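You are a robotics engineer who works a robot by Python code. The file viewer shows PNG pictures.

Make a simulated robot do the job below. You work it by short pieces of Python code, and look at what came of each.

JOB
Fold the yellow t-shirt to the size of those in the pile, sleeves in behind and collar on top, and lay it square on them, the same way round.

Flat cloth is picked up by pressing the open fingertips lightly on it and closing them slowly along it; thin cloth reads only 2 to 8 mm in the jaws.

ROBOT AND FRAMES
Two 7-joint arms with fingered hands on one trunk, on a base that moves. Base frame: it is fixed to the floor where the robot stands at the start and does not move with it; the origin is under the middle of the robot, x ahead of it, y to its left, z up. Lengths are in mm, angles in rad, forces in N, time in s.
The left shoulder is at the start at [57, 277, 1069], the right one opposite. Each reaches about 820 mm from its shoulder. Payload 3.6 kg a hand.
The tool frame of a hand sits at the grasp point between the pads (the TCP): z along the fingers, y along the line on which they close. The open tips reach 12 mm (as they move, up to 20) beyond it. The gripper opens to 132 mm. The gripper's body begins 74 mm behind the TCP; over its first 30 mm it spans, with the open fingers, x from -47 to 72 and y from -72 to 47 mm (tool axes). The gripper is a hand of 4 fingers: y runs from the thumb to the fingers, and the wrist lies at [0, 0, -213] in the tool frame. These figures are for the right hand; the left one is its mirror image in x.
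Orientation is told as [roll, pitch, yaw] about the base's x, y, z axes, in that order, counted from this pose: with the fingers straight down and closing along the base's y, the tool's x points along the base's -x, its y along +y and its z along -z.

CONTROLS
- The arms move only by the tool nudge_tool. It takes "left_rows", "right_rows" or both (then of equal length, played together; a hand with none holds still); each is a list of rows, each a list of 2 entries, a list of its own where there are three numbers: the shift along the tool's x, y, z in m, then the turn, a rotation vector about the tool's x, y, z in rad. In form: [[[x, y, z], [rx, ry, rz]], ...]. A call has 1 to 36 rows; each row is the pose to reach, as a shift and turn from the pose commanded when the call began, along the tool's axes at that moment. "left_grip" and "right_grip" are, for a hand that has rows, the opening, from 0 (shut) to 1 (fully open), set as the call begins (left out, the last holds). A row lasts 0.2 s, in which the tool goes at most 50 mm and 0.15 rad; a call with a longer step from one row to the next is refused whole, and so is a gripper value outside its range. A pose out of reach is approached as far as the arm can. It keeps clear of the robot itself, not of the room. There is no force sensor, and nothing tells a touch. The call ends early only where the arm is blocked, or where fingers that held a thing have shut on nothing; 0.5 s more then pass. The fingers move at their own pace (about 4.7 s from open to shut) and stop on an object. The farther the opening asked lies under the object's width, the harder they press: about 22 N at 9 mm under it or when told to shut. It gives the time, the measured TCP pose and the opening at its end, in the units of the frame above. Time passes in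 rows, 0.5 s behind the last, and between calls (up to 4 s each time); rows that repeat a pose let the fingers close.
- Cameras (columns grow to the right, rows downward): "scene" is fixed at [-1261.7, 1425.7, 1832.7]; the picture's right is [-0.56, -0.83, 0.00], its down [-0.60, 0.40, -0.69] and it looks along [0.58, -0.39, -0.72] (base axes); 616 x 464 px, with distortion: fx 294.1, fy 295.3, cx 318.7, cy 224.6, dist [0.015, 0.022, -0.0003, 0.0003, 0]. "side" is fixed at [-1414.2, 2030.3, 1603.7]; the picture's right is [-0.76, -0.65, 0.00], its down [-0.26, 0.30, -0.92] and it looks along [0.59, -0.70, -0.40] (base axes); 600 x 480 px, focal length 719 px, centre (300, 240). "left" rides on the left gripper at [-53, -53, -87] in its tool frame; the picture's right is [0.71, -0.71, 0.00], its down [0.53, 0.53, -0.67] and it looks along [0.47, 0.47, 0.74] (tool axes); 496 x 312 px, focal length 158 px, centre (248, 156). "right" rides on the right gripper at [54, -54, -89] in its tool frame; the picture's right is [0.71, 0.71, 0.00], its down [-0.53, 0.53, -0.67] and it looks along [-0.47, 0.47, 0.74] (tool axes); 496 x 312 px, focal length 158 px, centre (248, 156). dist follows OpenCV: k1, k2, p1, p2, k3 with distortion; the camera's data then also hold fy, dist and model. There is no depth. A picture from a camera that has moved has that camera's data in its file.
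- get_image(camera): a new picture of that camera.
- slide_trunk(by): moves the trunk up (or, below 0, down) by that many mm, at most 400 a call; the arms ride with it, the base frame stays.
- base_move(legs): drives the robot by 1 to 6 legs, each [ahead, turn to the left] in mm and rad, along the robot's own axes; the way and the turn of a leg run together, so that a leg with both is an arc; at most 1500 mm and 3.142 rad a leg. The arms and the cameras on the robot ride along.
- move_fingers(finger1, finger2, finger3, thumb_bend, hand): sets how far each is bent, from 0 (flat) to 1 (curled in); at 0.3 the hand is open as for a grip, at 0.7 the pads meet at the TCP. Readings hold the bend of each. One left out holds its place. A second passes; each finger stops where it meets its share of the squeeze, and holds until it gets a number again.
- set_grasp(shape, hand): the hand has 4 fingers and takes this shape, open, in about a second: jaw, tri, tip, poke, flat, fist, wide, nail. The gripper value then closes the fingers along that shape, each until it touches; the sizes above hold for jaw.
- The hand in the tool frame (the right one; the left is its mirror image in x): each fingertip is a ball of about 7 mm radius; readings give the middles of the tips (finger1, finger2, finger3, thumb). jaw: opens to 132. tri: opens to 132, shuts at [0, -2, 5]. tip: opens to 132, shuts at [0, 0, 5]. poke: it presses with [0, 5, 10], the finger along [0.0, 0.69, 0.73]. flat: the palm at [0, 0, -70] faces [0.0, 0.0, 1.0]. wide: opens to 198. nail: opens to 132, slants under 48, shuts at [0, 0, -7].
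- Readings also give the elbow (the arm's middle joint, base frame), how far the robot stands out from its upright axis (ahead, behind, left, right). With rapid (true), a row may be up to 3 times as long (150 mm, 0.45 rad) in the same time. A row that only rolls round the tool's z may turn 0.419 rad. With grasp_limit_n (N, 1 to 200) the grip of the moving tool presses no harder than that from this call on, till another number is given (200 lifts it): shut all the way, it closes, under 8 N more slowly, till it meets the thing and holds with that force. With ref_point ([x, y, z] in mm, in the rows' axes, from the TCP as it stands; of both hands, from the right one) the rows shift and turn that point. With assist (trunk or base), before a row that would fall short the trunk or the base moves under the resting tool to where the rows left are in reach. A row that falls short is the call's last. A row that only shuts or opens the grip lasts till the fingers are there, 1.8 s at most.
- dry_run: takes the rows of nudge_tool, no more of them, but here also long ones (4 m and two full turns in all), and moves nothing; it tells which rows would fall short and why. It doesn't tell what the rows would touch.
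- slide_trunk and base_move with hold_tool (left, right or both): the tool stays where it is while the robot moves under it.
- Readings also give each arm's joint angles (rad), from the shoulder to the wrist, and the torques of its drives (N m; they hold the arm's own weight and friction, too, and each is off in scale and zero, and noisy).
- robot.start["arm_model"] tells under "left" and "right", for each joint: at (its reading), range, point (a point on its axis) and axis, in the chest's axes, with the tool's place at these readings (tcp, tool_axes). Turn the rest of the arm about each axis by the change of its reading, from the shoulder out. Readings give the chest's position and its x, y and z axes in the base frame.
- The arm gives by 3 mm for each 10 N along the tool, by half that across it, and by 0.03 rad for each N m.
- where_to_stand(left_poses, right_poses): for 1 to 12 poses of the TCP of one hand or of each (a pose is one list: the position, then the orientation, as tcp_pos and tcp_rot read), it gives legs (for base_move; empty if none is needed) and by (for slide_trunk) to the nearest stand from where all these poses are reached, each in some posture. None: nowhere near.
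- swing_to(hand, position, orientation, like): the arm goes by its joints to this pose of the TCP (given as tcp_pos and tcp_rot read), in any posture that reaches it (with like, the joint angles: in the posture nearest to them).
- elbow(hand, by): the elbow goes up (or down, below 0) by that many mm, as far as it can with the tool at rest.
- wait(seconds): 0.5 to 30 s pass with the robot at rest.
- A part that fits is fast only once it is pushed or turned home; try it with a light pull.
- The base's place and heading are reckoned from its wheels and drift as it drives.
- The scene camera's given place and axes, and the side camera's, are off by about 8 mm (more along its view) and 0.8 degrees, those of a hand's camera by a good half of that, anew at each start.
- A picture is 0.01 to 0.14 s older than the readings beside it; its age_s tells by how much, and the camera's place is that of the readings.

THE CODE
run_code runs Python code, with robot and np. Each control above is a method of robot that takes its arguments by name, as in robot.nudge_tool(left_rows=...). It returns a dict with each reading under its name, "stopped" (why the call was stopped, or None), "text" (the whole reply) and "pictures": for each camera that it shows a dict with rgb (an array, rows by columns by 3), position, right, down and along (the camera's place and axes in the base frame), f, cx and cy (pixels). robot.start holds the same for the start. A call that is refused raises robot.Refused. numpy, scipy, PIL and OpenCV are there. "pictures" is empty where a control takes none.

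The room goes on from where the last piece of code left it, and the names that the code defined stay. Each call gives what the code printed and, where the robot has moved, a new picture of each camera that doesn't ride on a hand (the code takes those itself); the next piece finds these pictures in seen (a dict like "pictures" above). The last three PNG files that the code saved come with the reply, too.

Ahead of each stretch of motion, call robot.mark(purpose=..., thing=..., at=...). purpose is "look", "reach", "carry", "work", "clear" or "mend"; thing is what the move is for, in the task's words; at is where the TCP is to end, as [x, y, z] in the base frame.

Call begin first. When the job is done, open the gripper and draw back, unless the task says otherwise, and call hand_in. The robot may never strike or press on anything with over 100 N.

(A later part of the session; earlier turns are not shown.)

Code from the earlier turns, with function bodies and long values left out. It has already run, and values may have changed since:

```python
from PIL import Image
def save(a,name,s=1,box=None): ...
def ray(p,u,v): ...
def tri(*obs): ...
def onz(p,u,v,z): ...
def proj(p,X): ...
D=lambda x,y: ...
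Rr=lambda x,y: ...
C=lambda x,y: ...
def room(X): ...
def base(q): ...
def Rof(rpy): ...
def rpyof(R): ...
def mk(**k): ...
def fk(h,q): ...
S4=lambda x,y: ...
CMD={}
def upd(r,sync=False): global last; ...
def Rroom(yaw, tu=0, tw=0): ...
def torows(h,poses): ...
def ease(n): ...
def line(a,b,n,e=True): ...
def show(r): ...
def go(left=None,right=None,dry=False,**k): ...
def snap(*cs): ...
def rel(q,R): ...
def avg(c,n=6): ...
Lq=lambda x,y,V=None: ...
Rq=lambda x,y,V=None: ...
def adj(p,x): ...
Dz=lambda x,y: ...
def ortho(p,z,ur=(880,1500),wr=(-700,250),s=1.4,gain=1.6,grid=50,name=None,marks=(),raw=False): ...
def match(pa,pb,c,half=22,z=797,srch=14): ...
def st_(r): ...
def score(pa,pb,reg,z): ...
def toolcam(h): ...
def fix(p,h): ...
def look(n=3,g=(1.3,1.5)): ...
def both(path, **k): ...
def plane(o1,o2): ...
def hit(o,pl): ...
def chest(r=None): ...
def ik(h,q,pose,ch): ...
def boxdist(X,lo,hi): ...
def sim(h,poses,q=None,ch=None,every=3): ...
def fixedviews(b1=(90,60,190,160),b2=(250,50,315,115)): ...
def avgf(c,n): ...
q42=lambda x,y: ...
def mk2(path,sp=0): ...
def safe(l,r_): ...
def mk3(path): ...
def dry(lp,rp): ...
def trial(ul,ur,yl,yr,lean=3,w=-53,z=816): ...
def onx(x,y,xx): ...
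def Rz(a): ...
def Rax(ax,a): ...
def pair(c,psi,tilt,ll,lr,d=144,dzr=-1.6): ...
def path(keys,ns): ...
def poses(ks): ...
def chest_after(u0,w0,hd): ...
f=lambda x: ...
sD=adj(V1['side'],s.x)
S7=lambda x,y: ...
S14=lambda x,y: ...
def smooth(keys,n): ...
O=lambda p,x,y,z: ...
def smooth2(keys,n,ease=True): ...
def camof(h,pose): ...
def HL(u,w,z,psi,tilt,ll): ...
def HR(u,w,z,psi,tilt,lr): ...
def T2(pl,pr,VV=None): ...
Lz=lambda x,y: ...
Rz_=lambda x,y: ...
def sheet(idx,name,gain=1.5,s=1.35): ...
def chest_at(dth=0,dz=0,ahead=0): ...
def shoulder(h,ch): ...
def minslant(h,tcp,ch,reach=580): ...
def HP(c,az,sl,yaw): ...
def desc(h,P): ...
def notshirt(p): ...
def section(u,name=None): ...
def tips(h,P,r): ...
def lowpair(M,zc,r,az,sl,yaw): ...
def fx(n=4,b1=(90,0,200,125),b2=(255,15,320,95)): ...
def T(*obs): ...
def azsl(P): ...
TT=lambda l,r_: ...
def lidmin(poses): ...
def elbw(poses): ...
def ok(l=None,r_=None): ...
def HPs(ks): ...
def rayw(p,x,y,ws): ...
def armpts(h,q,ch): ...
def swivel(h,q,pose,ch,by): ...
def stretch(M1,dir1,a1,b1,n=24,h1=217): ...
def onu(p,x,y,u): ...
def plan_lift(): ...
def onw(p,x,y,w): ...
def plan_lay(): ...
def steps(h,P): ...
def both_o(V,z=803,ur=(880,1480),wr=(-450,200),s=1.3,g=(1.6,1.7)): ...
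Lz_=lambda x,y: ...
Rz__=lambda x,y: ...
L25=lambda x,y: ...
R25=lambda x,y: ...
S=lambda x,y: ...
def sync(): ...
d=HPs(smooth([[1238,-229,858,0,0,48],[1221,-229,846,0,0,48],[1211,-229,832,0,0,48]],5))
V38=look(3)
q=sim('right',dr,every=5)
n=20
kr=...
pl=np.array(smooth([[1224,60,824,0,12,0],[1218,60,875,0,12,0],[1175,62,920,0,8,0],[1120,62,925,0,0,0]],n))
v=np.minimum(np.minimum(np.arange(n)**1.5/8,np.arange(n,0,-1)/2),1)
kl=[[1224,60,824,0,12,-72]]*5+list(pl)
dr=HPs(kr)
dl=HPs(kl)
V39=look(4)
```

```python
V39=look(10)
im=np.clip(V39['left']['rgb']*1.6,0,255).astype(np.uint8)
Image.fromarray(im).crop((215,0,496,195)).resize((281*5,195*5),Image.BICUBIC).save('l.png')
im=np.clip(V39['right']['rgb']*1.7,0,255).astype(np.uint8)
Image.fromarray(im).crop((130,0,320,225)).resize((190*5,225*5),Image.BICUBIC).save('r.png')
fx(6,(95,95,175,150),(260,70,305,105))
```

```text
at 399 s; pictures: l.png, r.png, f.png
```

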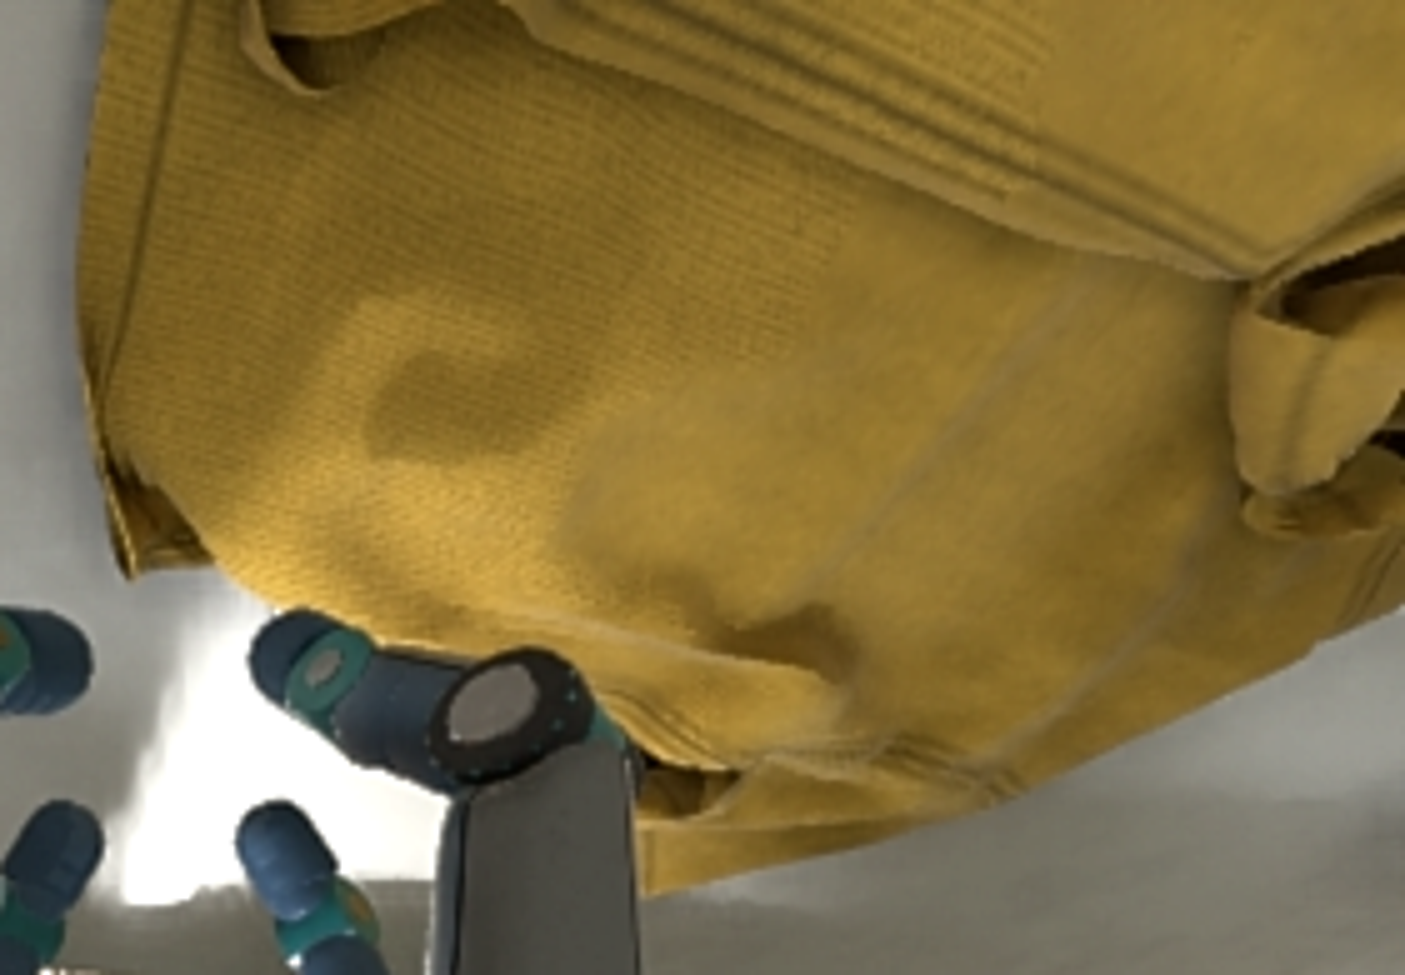

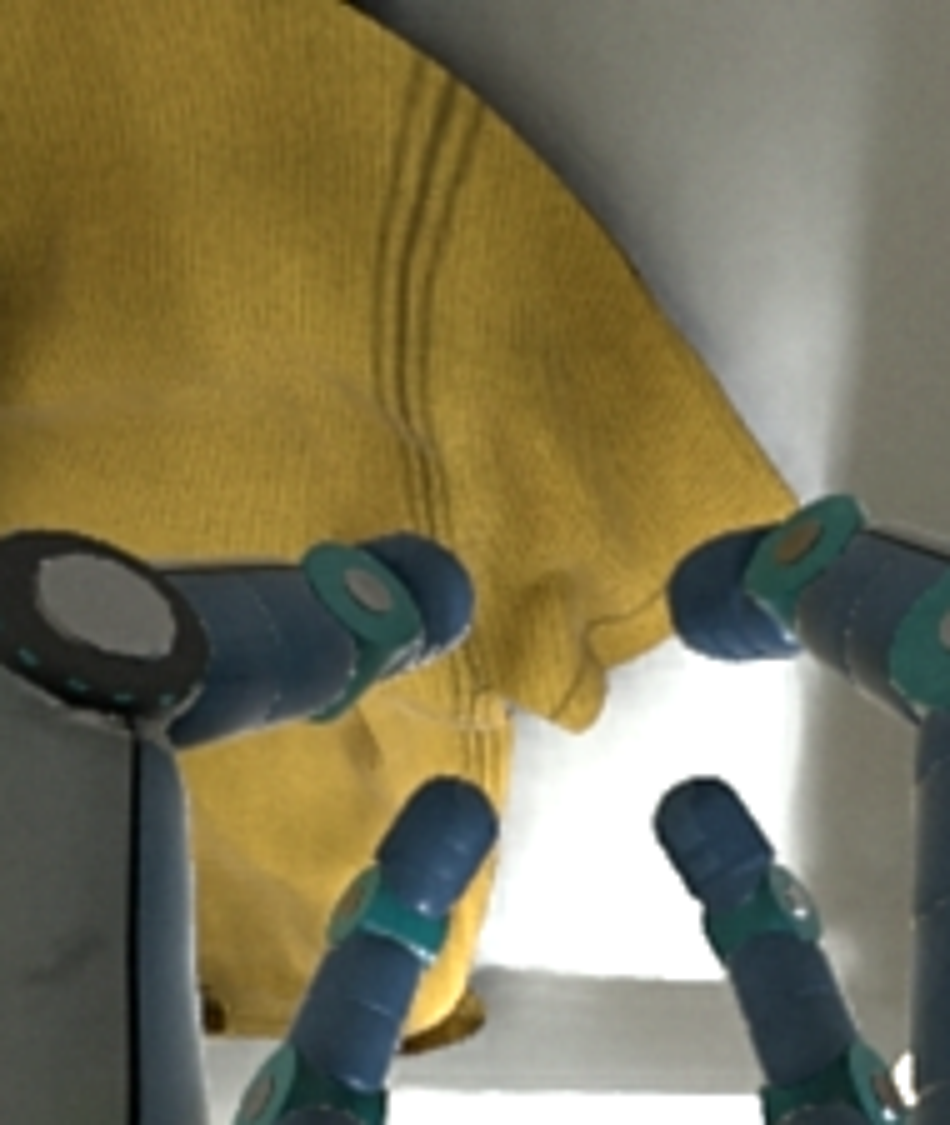

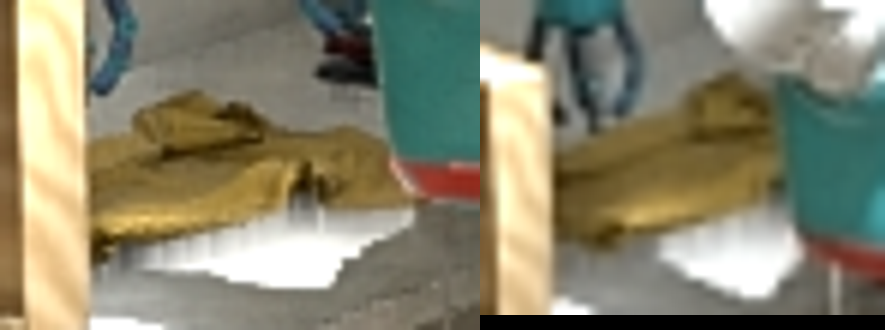

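```python
L,R=V39['left'],V39['right']
def pl_(x,y):return (L,215+x/5,y/5)
print('underarm far',T(pl_(1250,285),(R,232/2.5,282/2.5)))
print('near underarm',T(pl_(745,768),(R,130+505/5,712/5)))
print('near cuff corner',room(onz(L,215+648/5,893/5,803)))
print('hem corner',T(pl_(130,578),(R,130+485/5,1020/5)))
for xy in [(190,92),(140,115),(240,103),(160,150),(300,163)]:
    x,y=95+xy[0]/6,95+xy[1]/6
    print(xy,[np.round(onu(sD,x,y,u)) for u in (1100,1200,1240,1280)])
im=np.clip(R['rgb']*1.9,0,255).astype(np.uint8)
Image.fromarray(im).crop((0,0,160,160)).resize((1120,1120),Image.BICUBIC).save('r.png')
```

```text
underarm far (array([1237., -162.,  821.]), [13.4, 13.4])
near underarm (array([1084., -133.,  830.]), [4.2, 4.2])
near cuff corner [1004.9 -175.3  803. ]
hem corner (array([1094.,   66.,  810.]), [1.8, 1.8])
(190, 92) [array([1100.,  -36.,  900.]), array([1200., -155.,  865.]), array([1240., -202.,  850.]), array([1280., -249.,  836.])]
(140, 115) [array([1100.,   18.,  896.]), array([1200.,  -98.,  860.]), array([1240., -144.,  845.]), array([1280., -190.,  831.])]
(240, 103) [array([1100.,  -89.,  881.]), array([1200., -210.,  845.]), array([1240., -258.,  830.]), array([1280., -307.,  816.])]
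(160, 150) [array([1.10e+03, 1.00e+00, 8.67e+02]), array([1200., -116.,  830.]), array([1240., -162.,  815.]), array([1280., -209.,  800.])]
(300, 163) [array([1100., -150.,  824.]), array([1200., -274.,  785.]), array([1240., -323.,  769.]), array([1280., -373.,  753.])]
at 399 s; pictures: r.png
```

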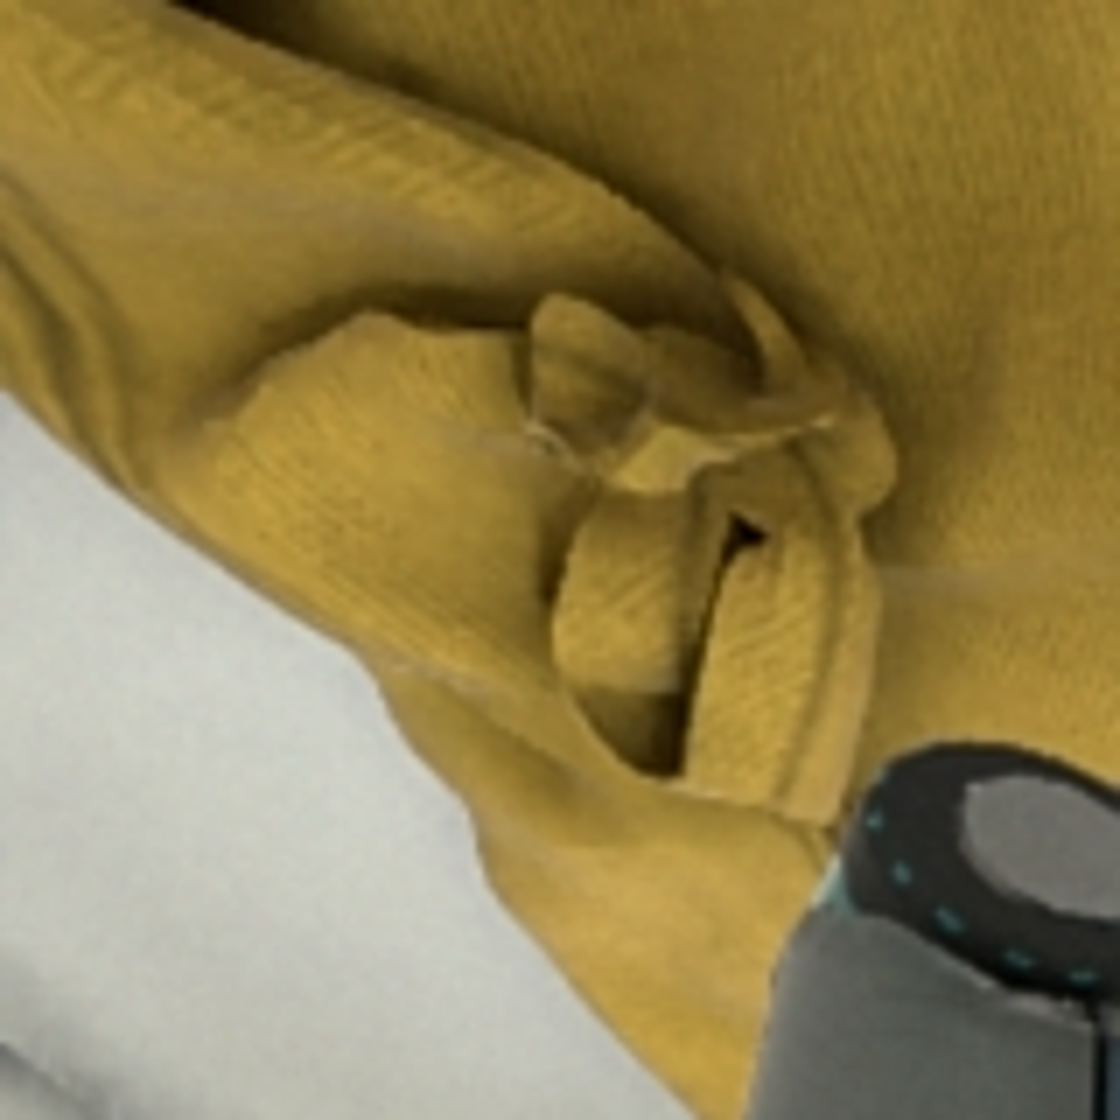

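```python
A=[1266,-196,866,0,25,48]
print(tips('right',HP(A[:3],*A[3:]),27))
kr=smooth([[1062,-200,925,0,0,48],[1175,-198,915,0,14,48],A],10)
dr=HPs(kr);print(steps('right',dr))
robot.mark(purpose='reach',thing='far cuff of the yellow t-shirt, to smooth it flat',at=dr[-1][0].tolist())
if ok(None,dr):
    r=go(None,dr)
V40=look(4)
im=np.clip(V40['right']['rgb']*1.8,0,255).astype(np.uint8)
Image.fromarray(im).crop((150,20,440,270)).resize((290*4,250*4),Image.BICUBIC).save('r.png')
fx(6,(95,80,175,150),(260,60,305,105))
```

```text
[[1252. -216.  854.]
 [1250. -178.  853.]
 [1284. -176.  869.]
 [1286. -214.  870.]]
(np.float64(32.1), np.float64(0.068))
reach True lid 999 relbow -472
t 401.9 stopped None
left [1120.8   62.   926.1] cmd [1120.   62.  925.] rot [-0.1 -0.2 59.9] w 38.6 elbow [ 970.9  205.7 1343. ] q [ 2.37  0.61 -2.33  1.92 -0.76  0.72  0.35]
right [1266.3 -195.8  866.9] cmd [1266. -196.  866.] rot [-19.1 -16.6  50.6] w 41.0 elbow [1126.1 -451.5 1188.1] q [ 1.73  0.83 -1.78  1.89  1.19 -1.12 -0.69]
at 402 s; pictures: scene, side, l.png, r.png, f.png
```

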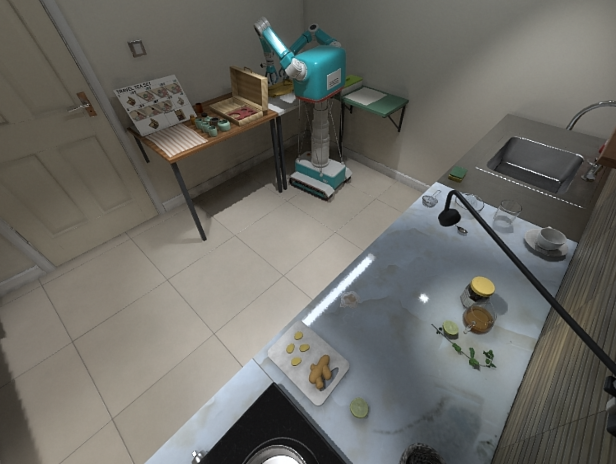

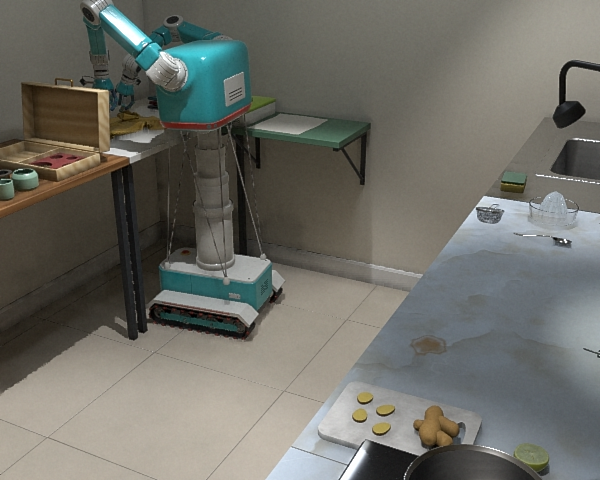

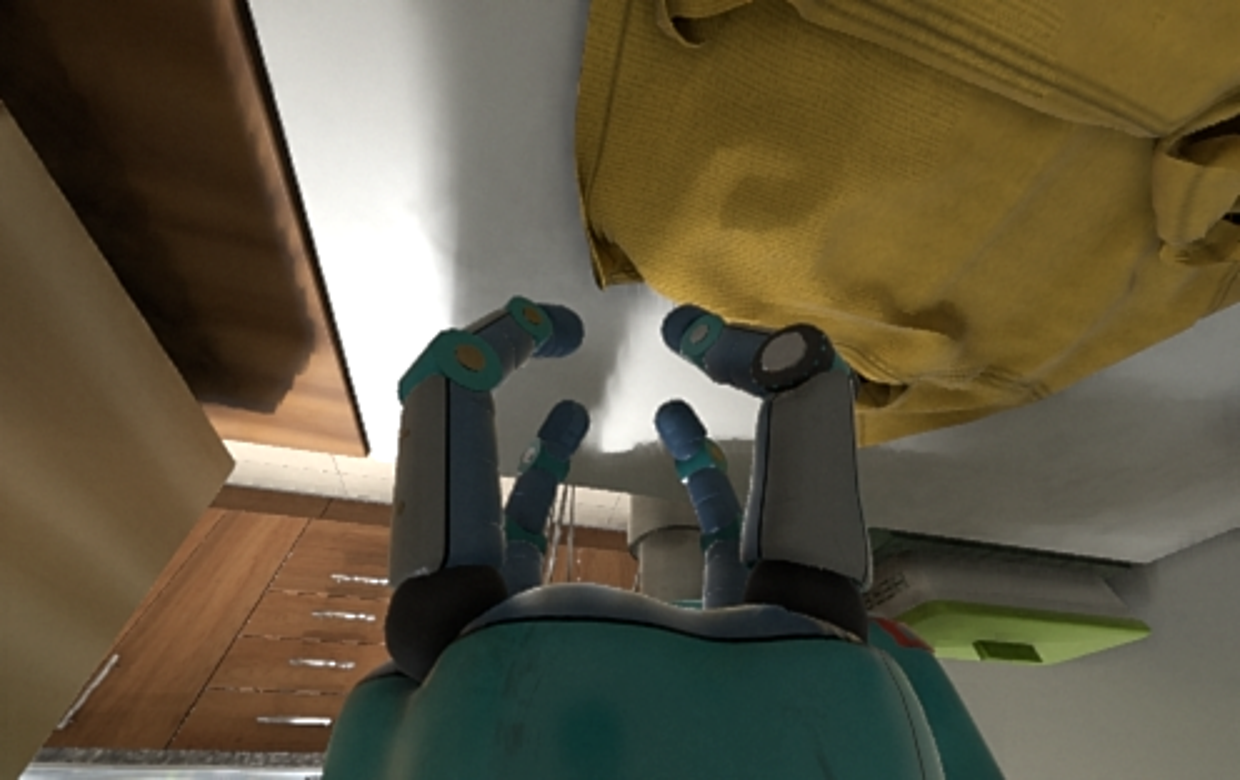

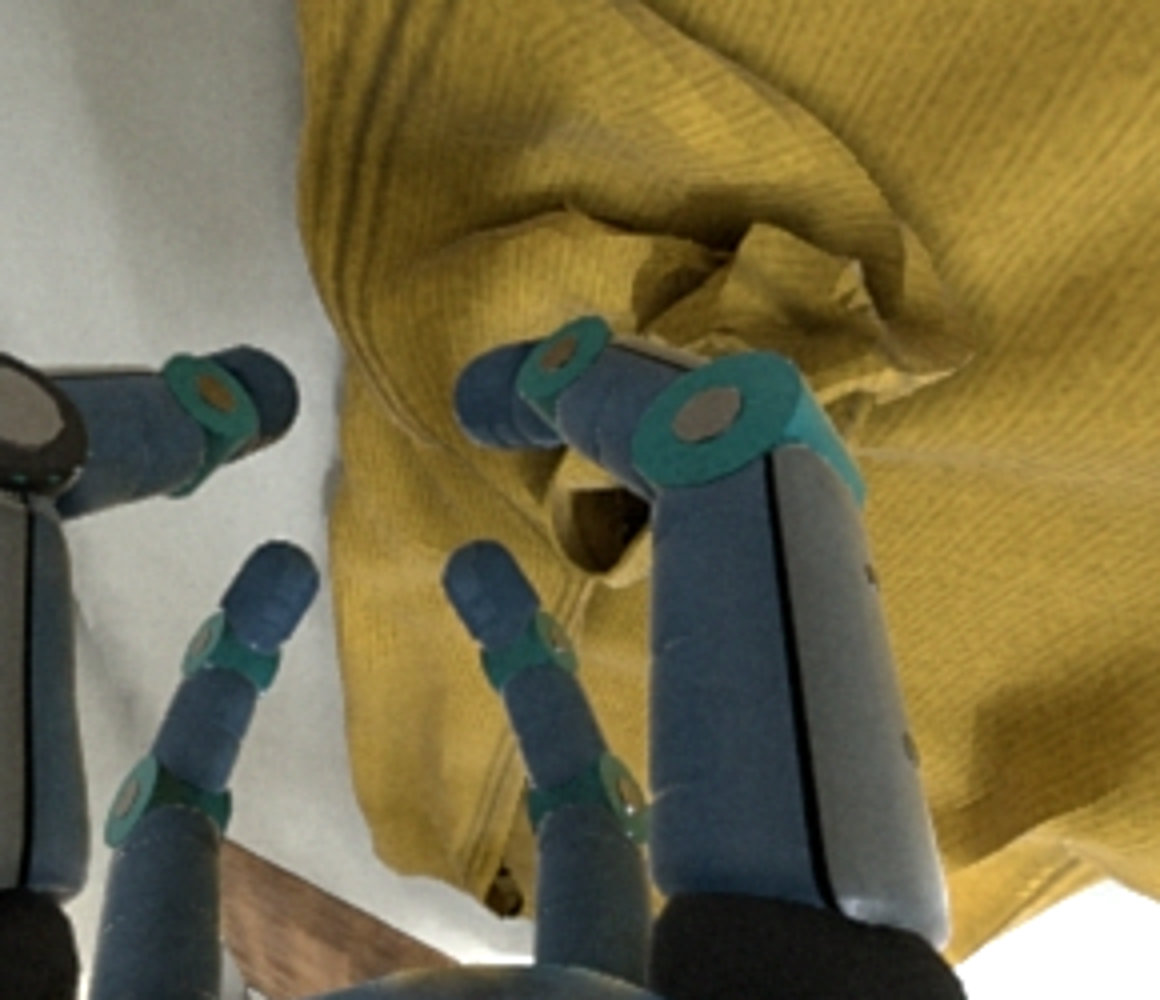

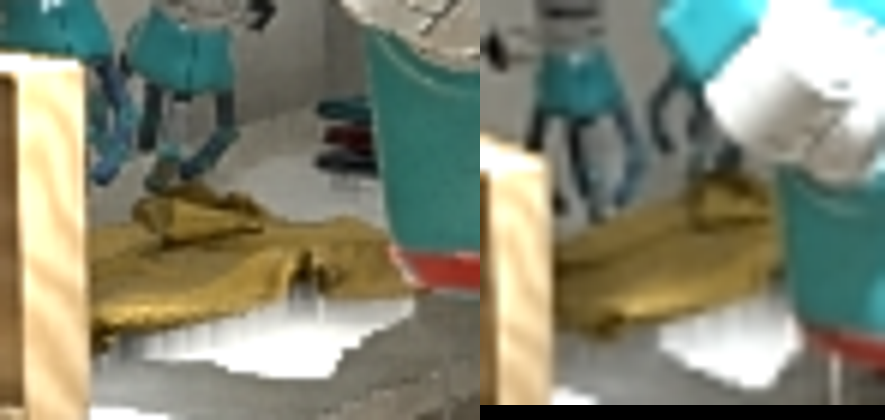

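```python
R1,R2=V39['right'],V40['right']
f2=lambda a,b:T((R1,a[0]/7,a[1]/7),(R2,150+b[0]/4,20+b[1]/4))
print('loop',f2((660,775),(600,572)))
print('corner',f2((545,297),(755,225)))
print('ridge',f2((372,312),(568,207)))
print('flower r',f2((835,420),(972,358)))
print('flower m',f2((725,280),(903,225)))
ortho(R2,820,(1130,1340),(-290,-110),4,1.9,20,'o.png')
```

```text
loop (array([1231., -177.,  841.]), [0.2, 0.2])
corner (array([1227., -236.,  819.]), [0.5, 0.5])
ridge (array([1257., -233.,  814.]), [0.1, 0.1])
flower r (array([1192., -224.,  822.]), [0.2, 0.2])
flower m (array([1206., -238.,  811.]), [0.8, 0.8])
at 402 s; pictures: o.png
```

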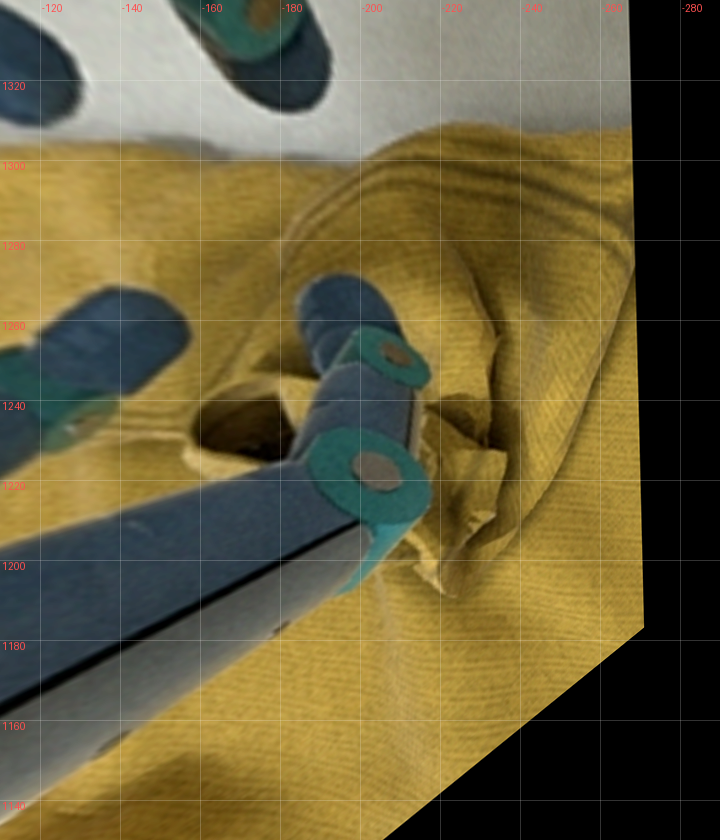

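```python
k1=smooth([[1266,-196,866,0,25,48],[1262,-192,845,0,25,48],[1234,-188,839,0,25,48],[1203,-183,835,0,25,48]],10)
k2=smooth([[1203,-183,835,0,25,48],[1180,-183,868,0,20,48],[1100,-184,885,0,8,48],[1030,-184,865,0,0,48]],12)
dr=HPs(k1+k2)
dl=[CMD['left']]*10+line(CMD['left'],HP([1099,67,868],0,0,90),12)
print(steps('left',dl),steps('right',dr))
robot.mark(purpose='work',thing='smooth the far cuff of the yellow t-shirt flat',at=HP([1203,-183,835],0,25,48)[0].tolist())
if ok(dl,dr):
    r=go(None,dr[:10])
    robot.mark(purpose='reach',thing='near cuff and near hem corner of the yellow t-shirt',at=dr[-1][0].tolist())
    r=go(dl[10:],dr[10:],left_grip=0.24)
V41=look(5)
both_o(V41,806,(950,1380),(-350,150),1.7)
```

```text
(np.float64(6.3), np.float64(0.054)) (np.float64(32.9), np.float64(0.083))
reach True lid 168 relbow -451
t 404.1 stopped None
left [1120.8   62.   926.2] cmd [1120.   62.  925.] rot [-0.1 -0.2 59.9] w 38.6 elbow [ 969.   206.2 1341. ] q [ 2.38  0.61 -2.33  1.92 -0.75  0.73  0.34]
right [1202.4 -182.5  835.5] cmd [1203. -183.  835.] rot [-19.1 -16.6  50.6] w 41.0 elbow [1132.7 -433.6 1172. ] q [ 1.7   0.76 -1.81  2.06  1.07 -1.19 -0.43]
t 406.9 stopped None
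left [1099.7   67.2  869.6] cmd [1099.   67.  868.] rot [ 0.  -0.1 90.2] w 30.4 elbow [ 985.6  170.  1329.9] q [ 2.35  0.47 -2.47  2.   -0.72  0.48  0.87]
right [1029.5 -183.7  865.5] cmd [1030. -184.  865.] rot [ 0.  -0.1 48.1] w 41.0 elbow [1130.  -431.9 1189.2] q [ 1.73  0.76 -1.66  2.35  1.52 -1.19 -0.34]
at 407 s; pictures: scene, side, l.png, r.png, o.png
```

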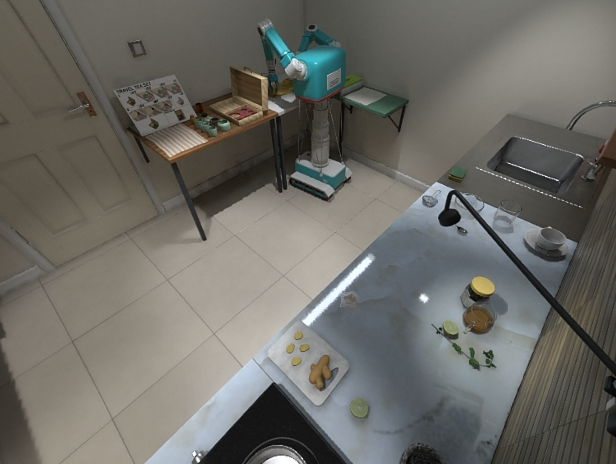

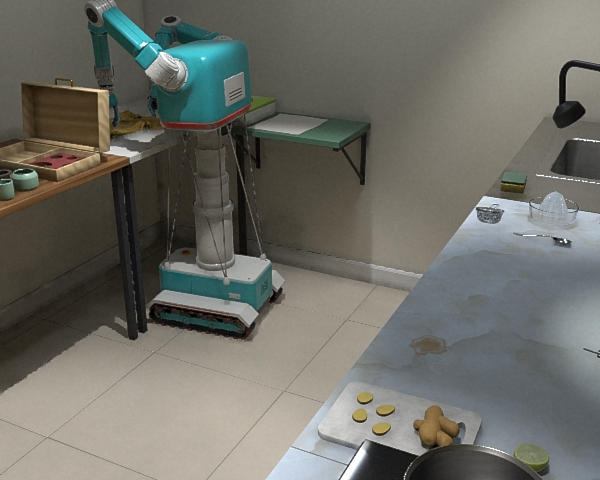

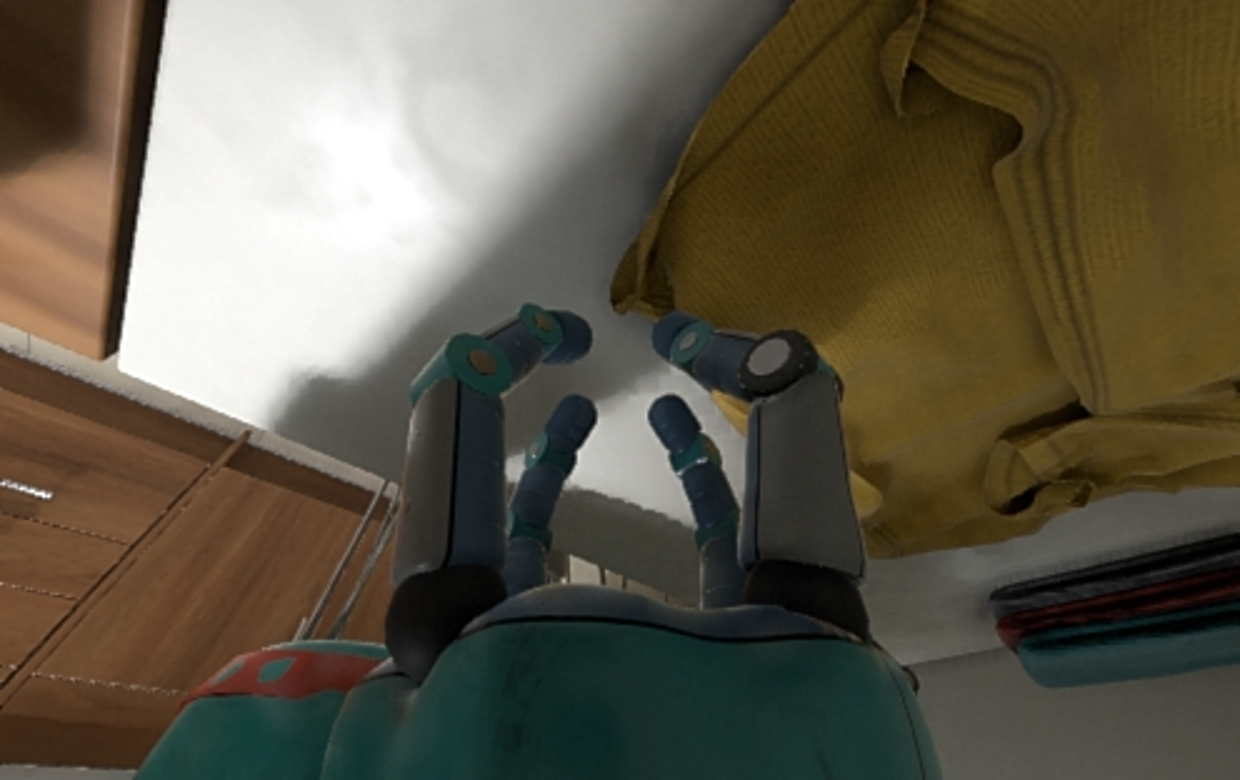

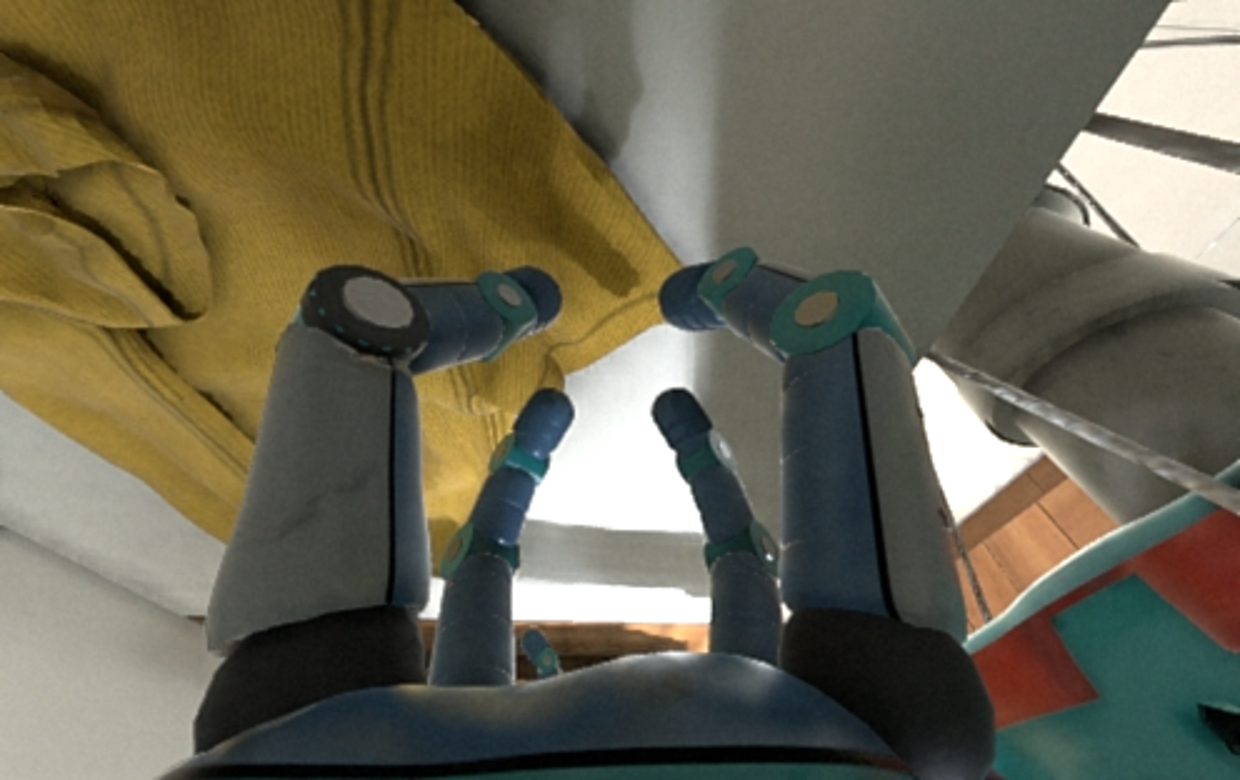

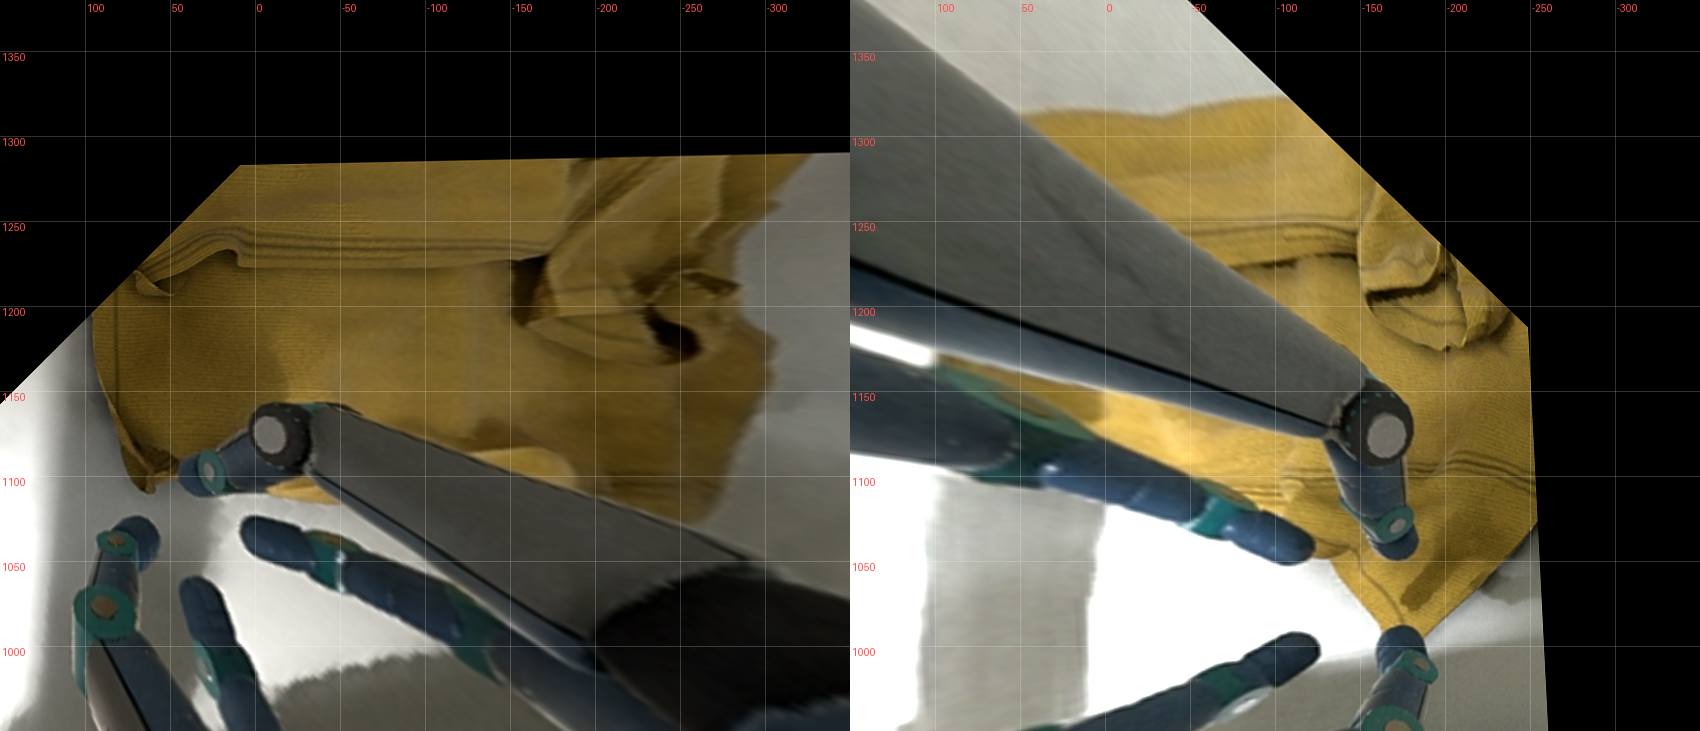

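```python
Vz=fix(avg('left',10),'left')
im=np.clip((Vz['rgb']/255.)**0.7*255*1.6,0,255).astype(np.uint8)
Image.fromarray(im).crop((215,50,335,170)).resize((1080,1080),Image.BICUBIC).save('l.png')
Vz2=dict(Vz);Vz2['rgb']=im
ortho(Vz2,808,(1050,1200),(-20,120),6,1,10,'o.png')
print(T((V39['left'],215+130/5,578/5),(Vz,620/2.5,313/2.5)))
```

```text
(array([1097.,   67.,  820.]), [0.5, 0.5])
at 407 s; pictures: l.png, o.png
```

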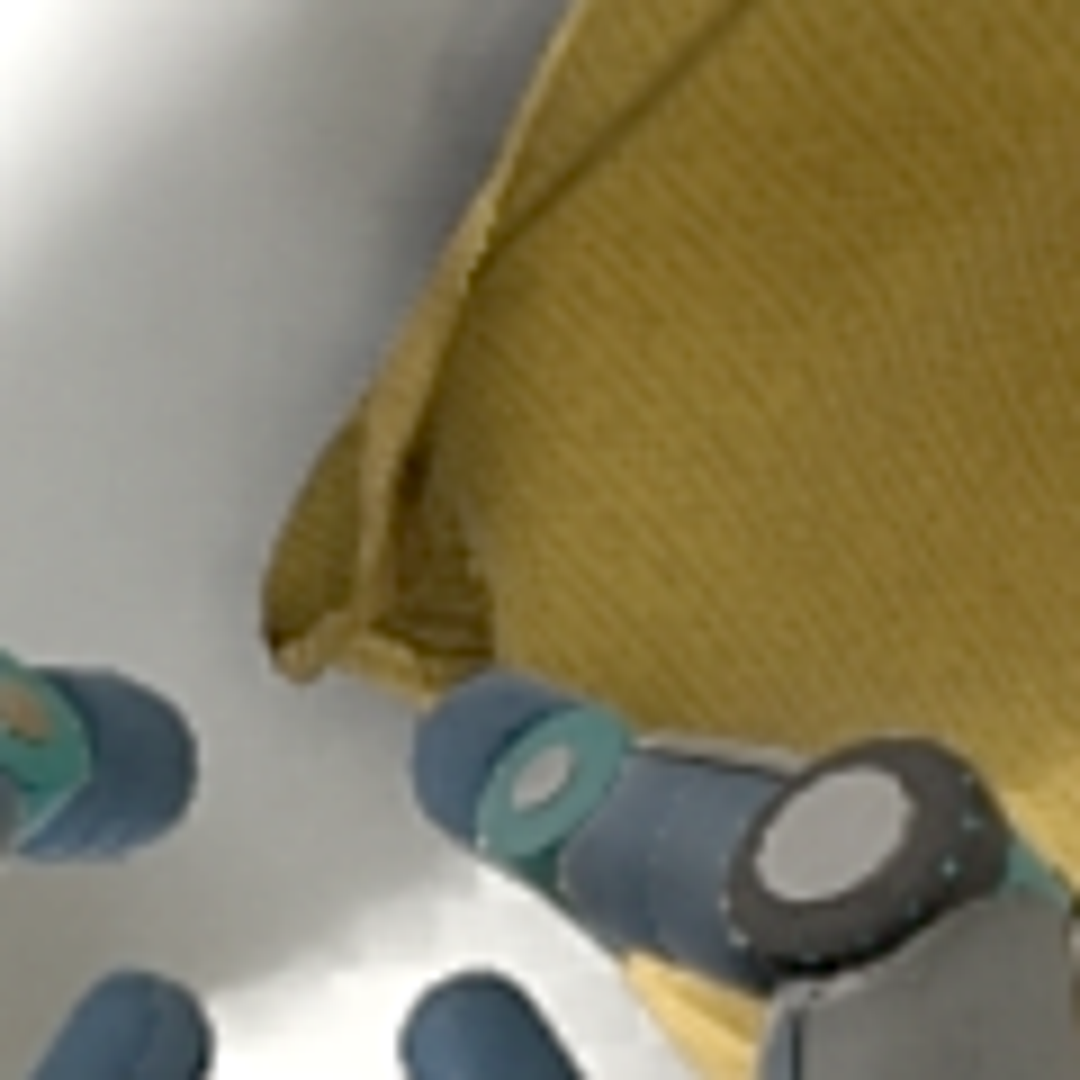

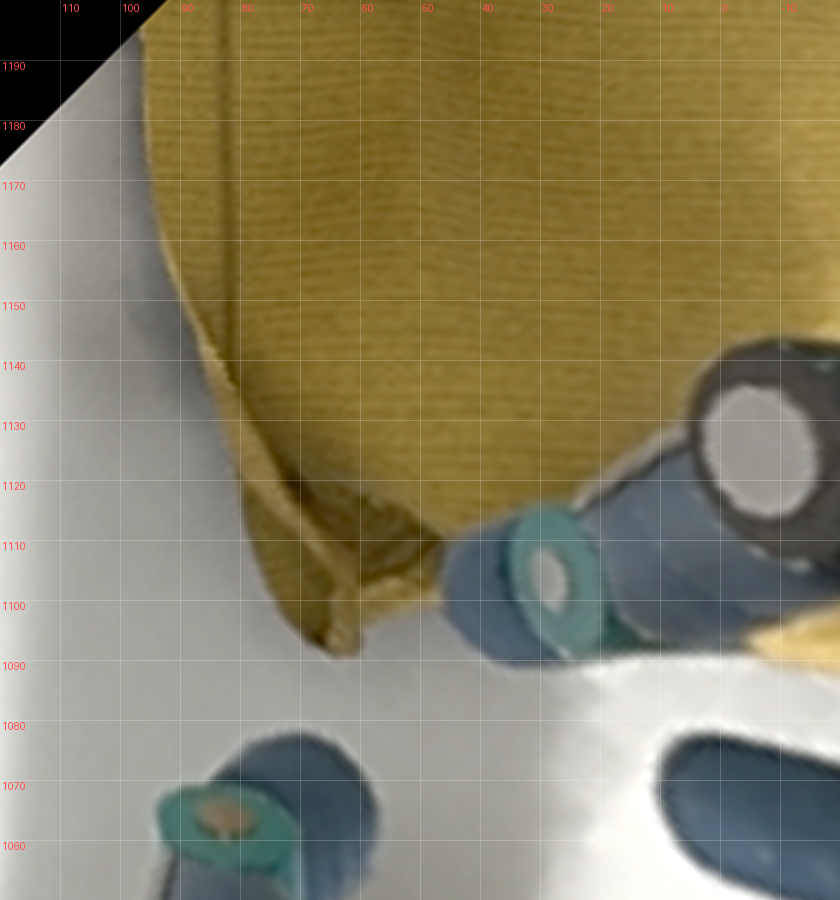

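```python
PL=HP([1103,66,811],0,0,90);PR=HP([1020,-180,809.5],0,0,48)
dl=line(CMD['left'],PL,6);dr=line(CMD['right'],PR,6)
robot.mark(purpose='reach',thing='near cuff and near hem corner of the yellow t-shirt',at=PR[0].tolist())
if ok(dl,dr):
    r=go(dl,dr)
    if not r['stopped']:
        r=go([PL]*9,[PR]*9,left_grip=0.0,right_grip=0.0)
V42=look(3)
```

```text
reach True lid 155 relbow -430
t 408.5 stopped None
left [1104.1   66.5  814.1] cmd [1103.   66.  811.] rot [-0.2  0.  90.1] w 30.8 elbow [1012.1  147.9 1291.1] q [ 2.24  0.35 -2.52  1.93 -0.75  0.35  0.9 ]
right [1019.8 -179.3  812.1] cmd [1020.  -180.   809.5] rot [-0.1 -0.2 48.1] w 41.3 elbow [1138.5 -414.4 1145.9] q [ 1.62  0.67 -1.74  2.32  1.33 -1.17 -0.26]
t 412.3 stopped None
left [1103.9   66.1  814.8] cmd [1103.   66.  811.] rot [-0.2 -0.1 90.1] w 0.8 elbow [1012.1  147.9 1291.1] q [ 2.24  0.35 -2.52  1.93 -0.75  0.36  0.9 ]
right [1018.5 -179.6  813.1] cmd [1020.  -180.   809.5] rot [ 0.1 -0.1 48.2] w 2.7 elbow [1138.3 -414.7 1147. ] q [ 1.63  0.67 -1.74  2.32  1.34 -1.16 -0.26]
at 412 s; pictures: scene, side, l.png, r.png
```

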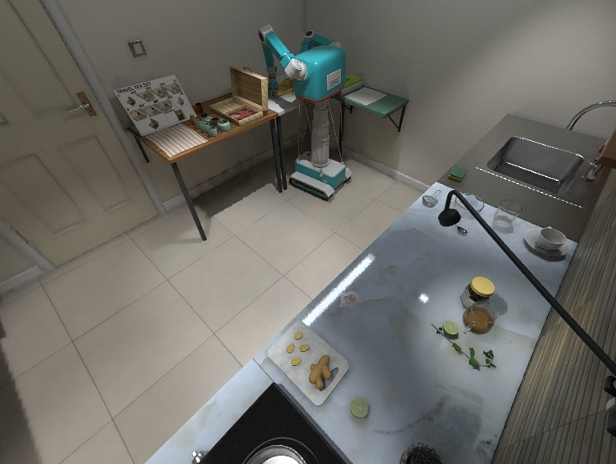

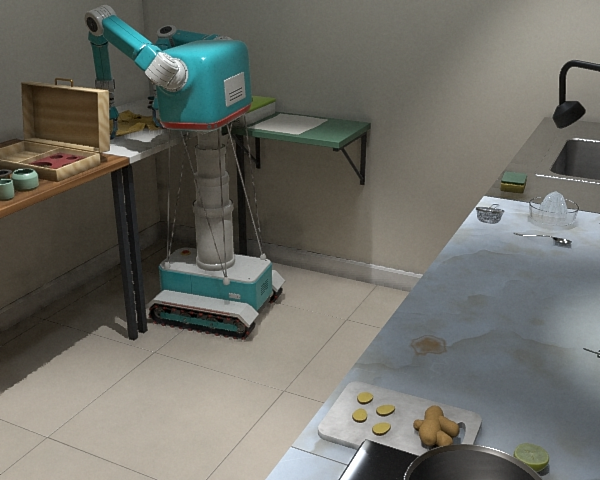

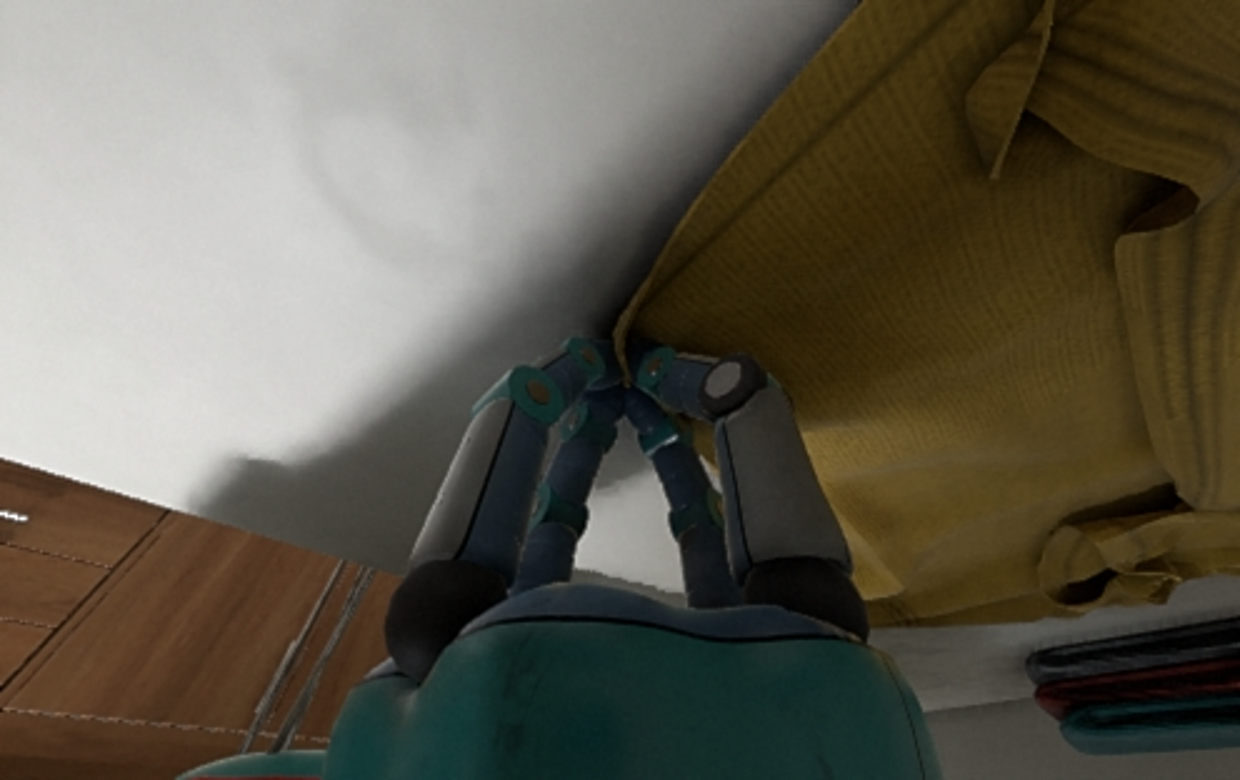

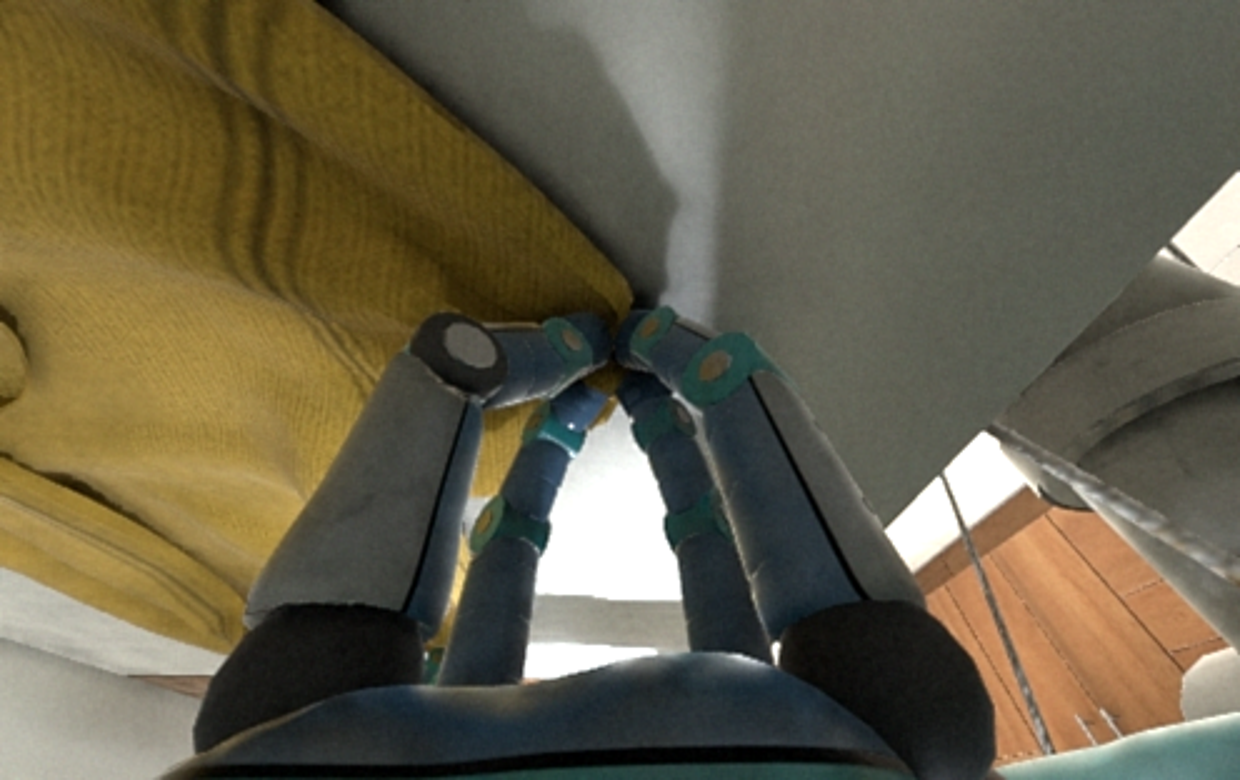

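```python
dl=HPs(smooth([[1103,66,811,0,0,90],[1096,73,835,0,0,90],[1078,82,850,0,0,90]],8))
dr=HPs(smooth([[1020,-180,809.5,0,0,48],[1020,-195,840,0,0,48],[1028,-218,865,0,0,48]],8))
robot.mark(purpose='work',thing='fold the near side of the yellow t-shirt in',at=dr[-1][0].tolist())
if ok(dl,dr):
    r=go(dl,dr)
V43=look(4,(1.7,1.5))
both_o(V43,806,(950,1380),(-350,150),1.7,(2,1.7))
```

```text
reach True lid 151 relbow -468
t 415.0 stopped None
left [1078.8   81.4  851. ] cmd [1078.   82.  850.] rot [ 0.   0.  90.2] w 0.8 elbow [ 986.9  162.5 1328.1] q [ 2.36  0.44 -2.53  2.08 -0.75  0.36  0.9 ]
right [1027.8 -218.   865.8] cmd [1028. -218.  865.] rot [ 0.1  0.  48.1] w 2.7 elbow [1121.  -467.9 1194.1] q [ 1.73  0.88 -1.69  2.44  1.49 -1.17 -0.37]
at 415 s; pictures: scene, side, l.png, r.png, o.png
```

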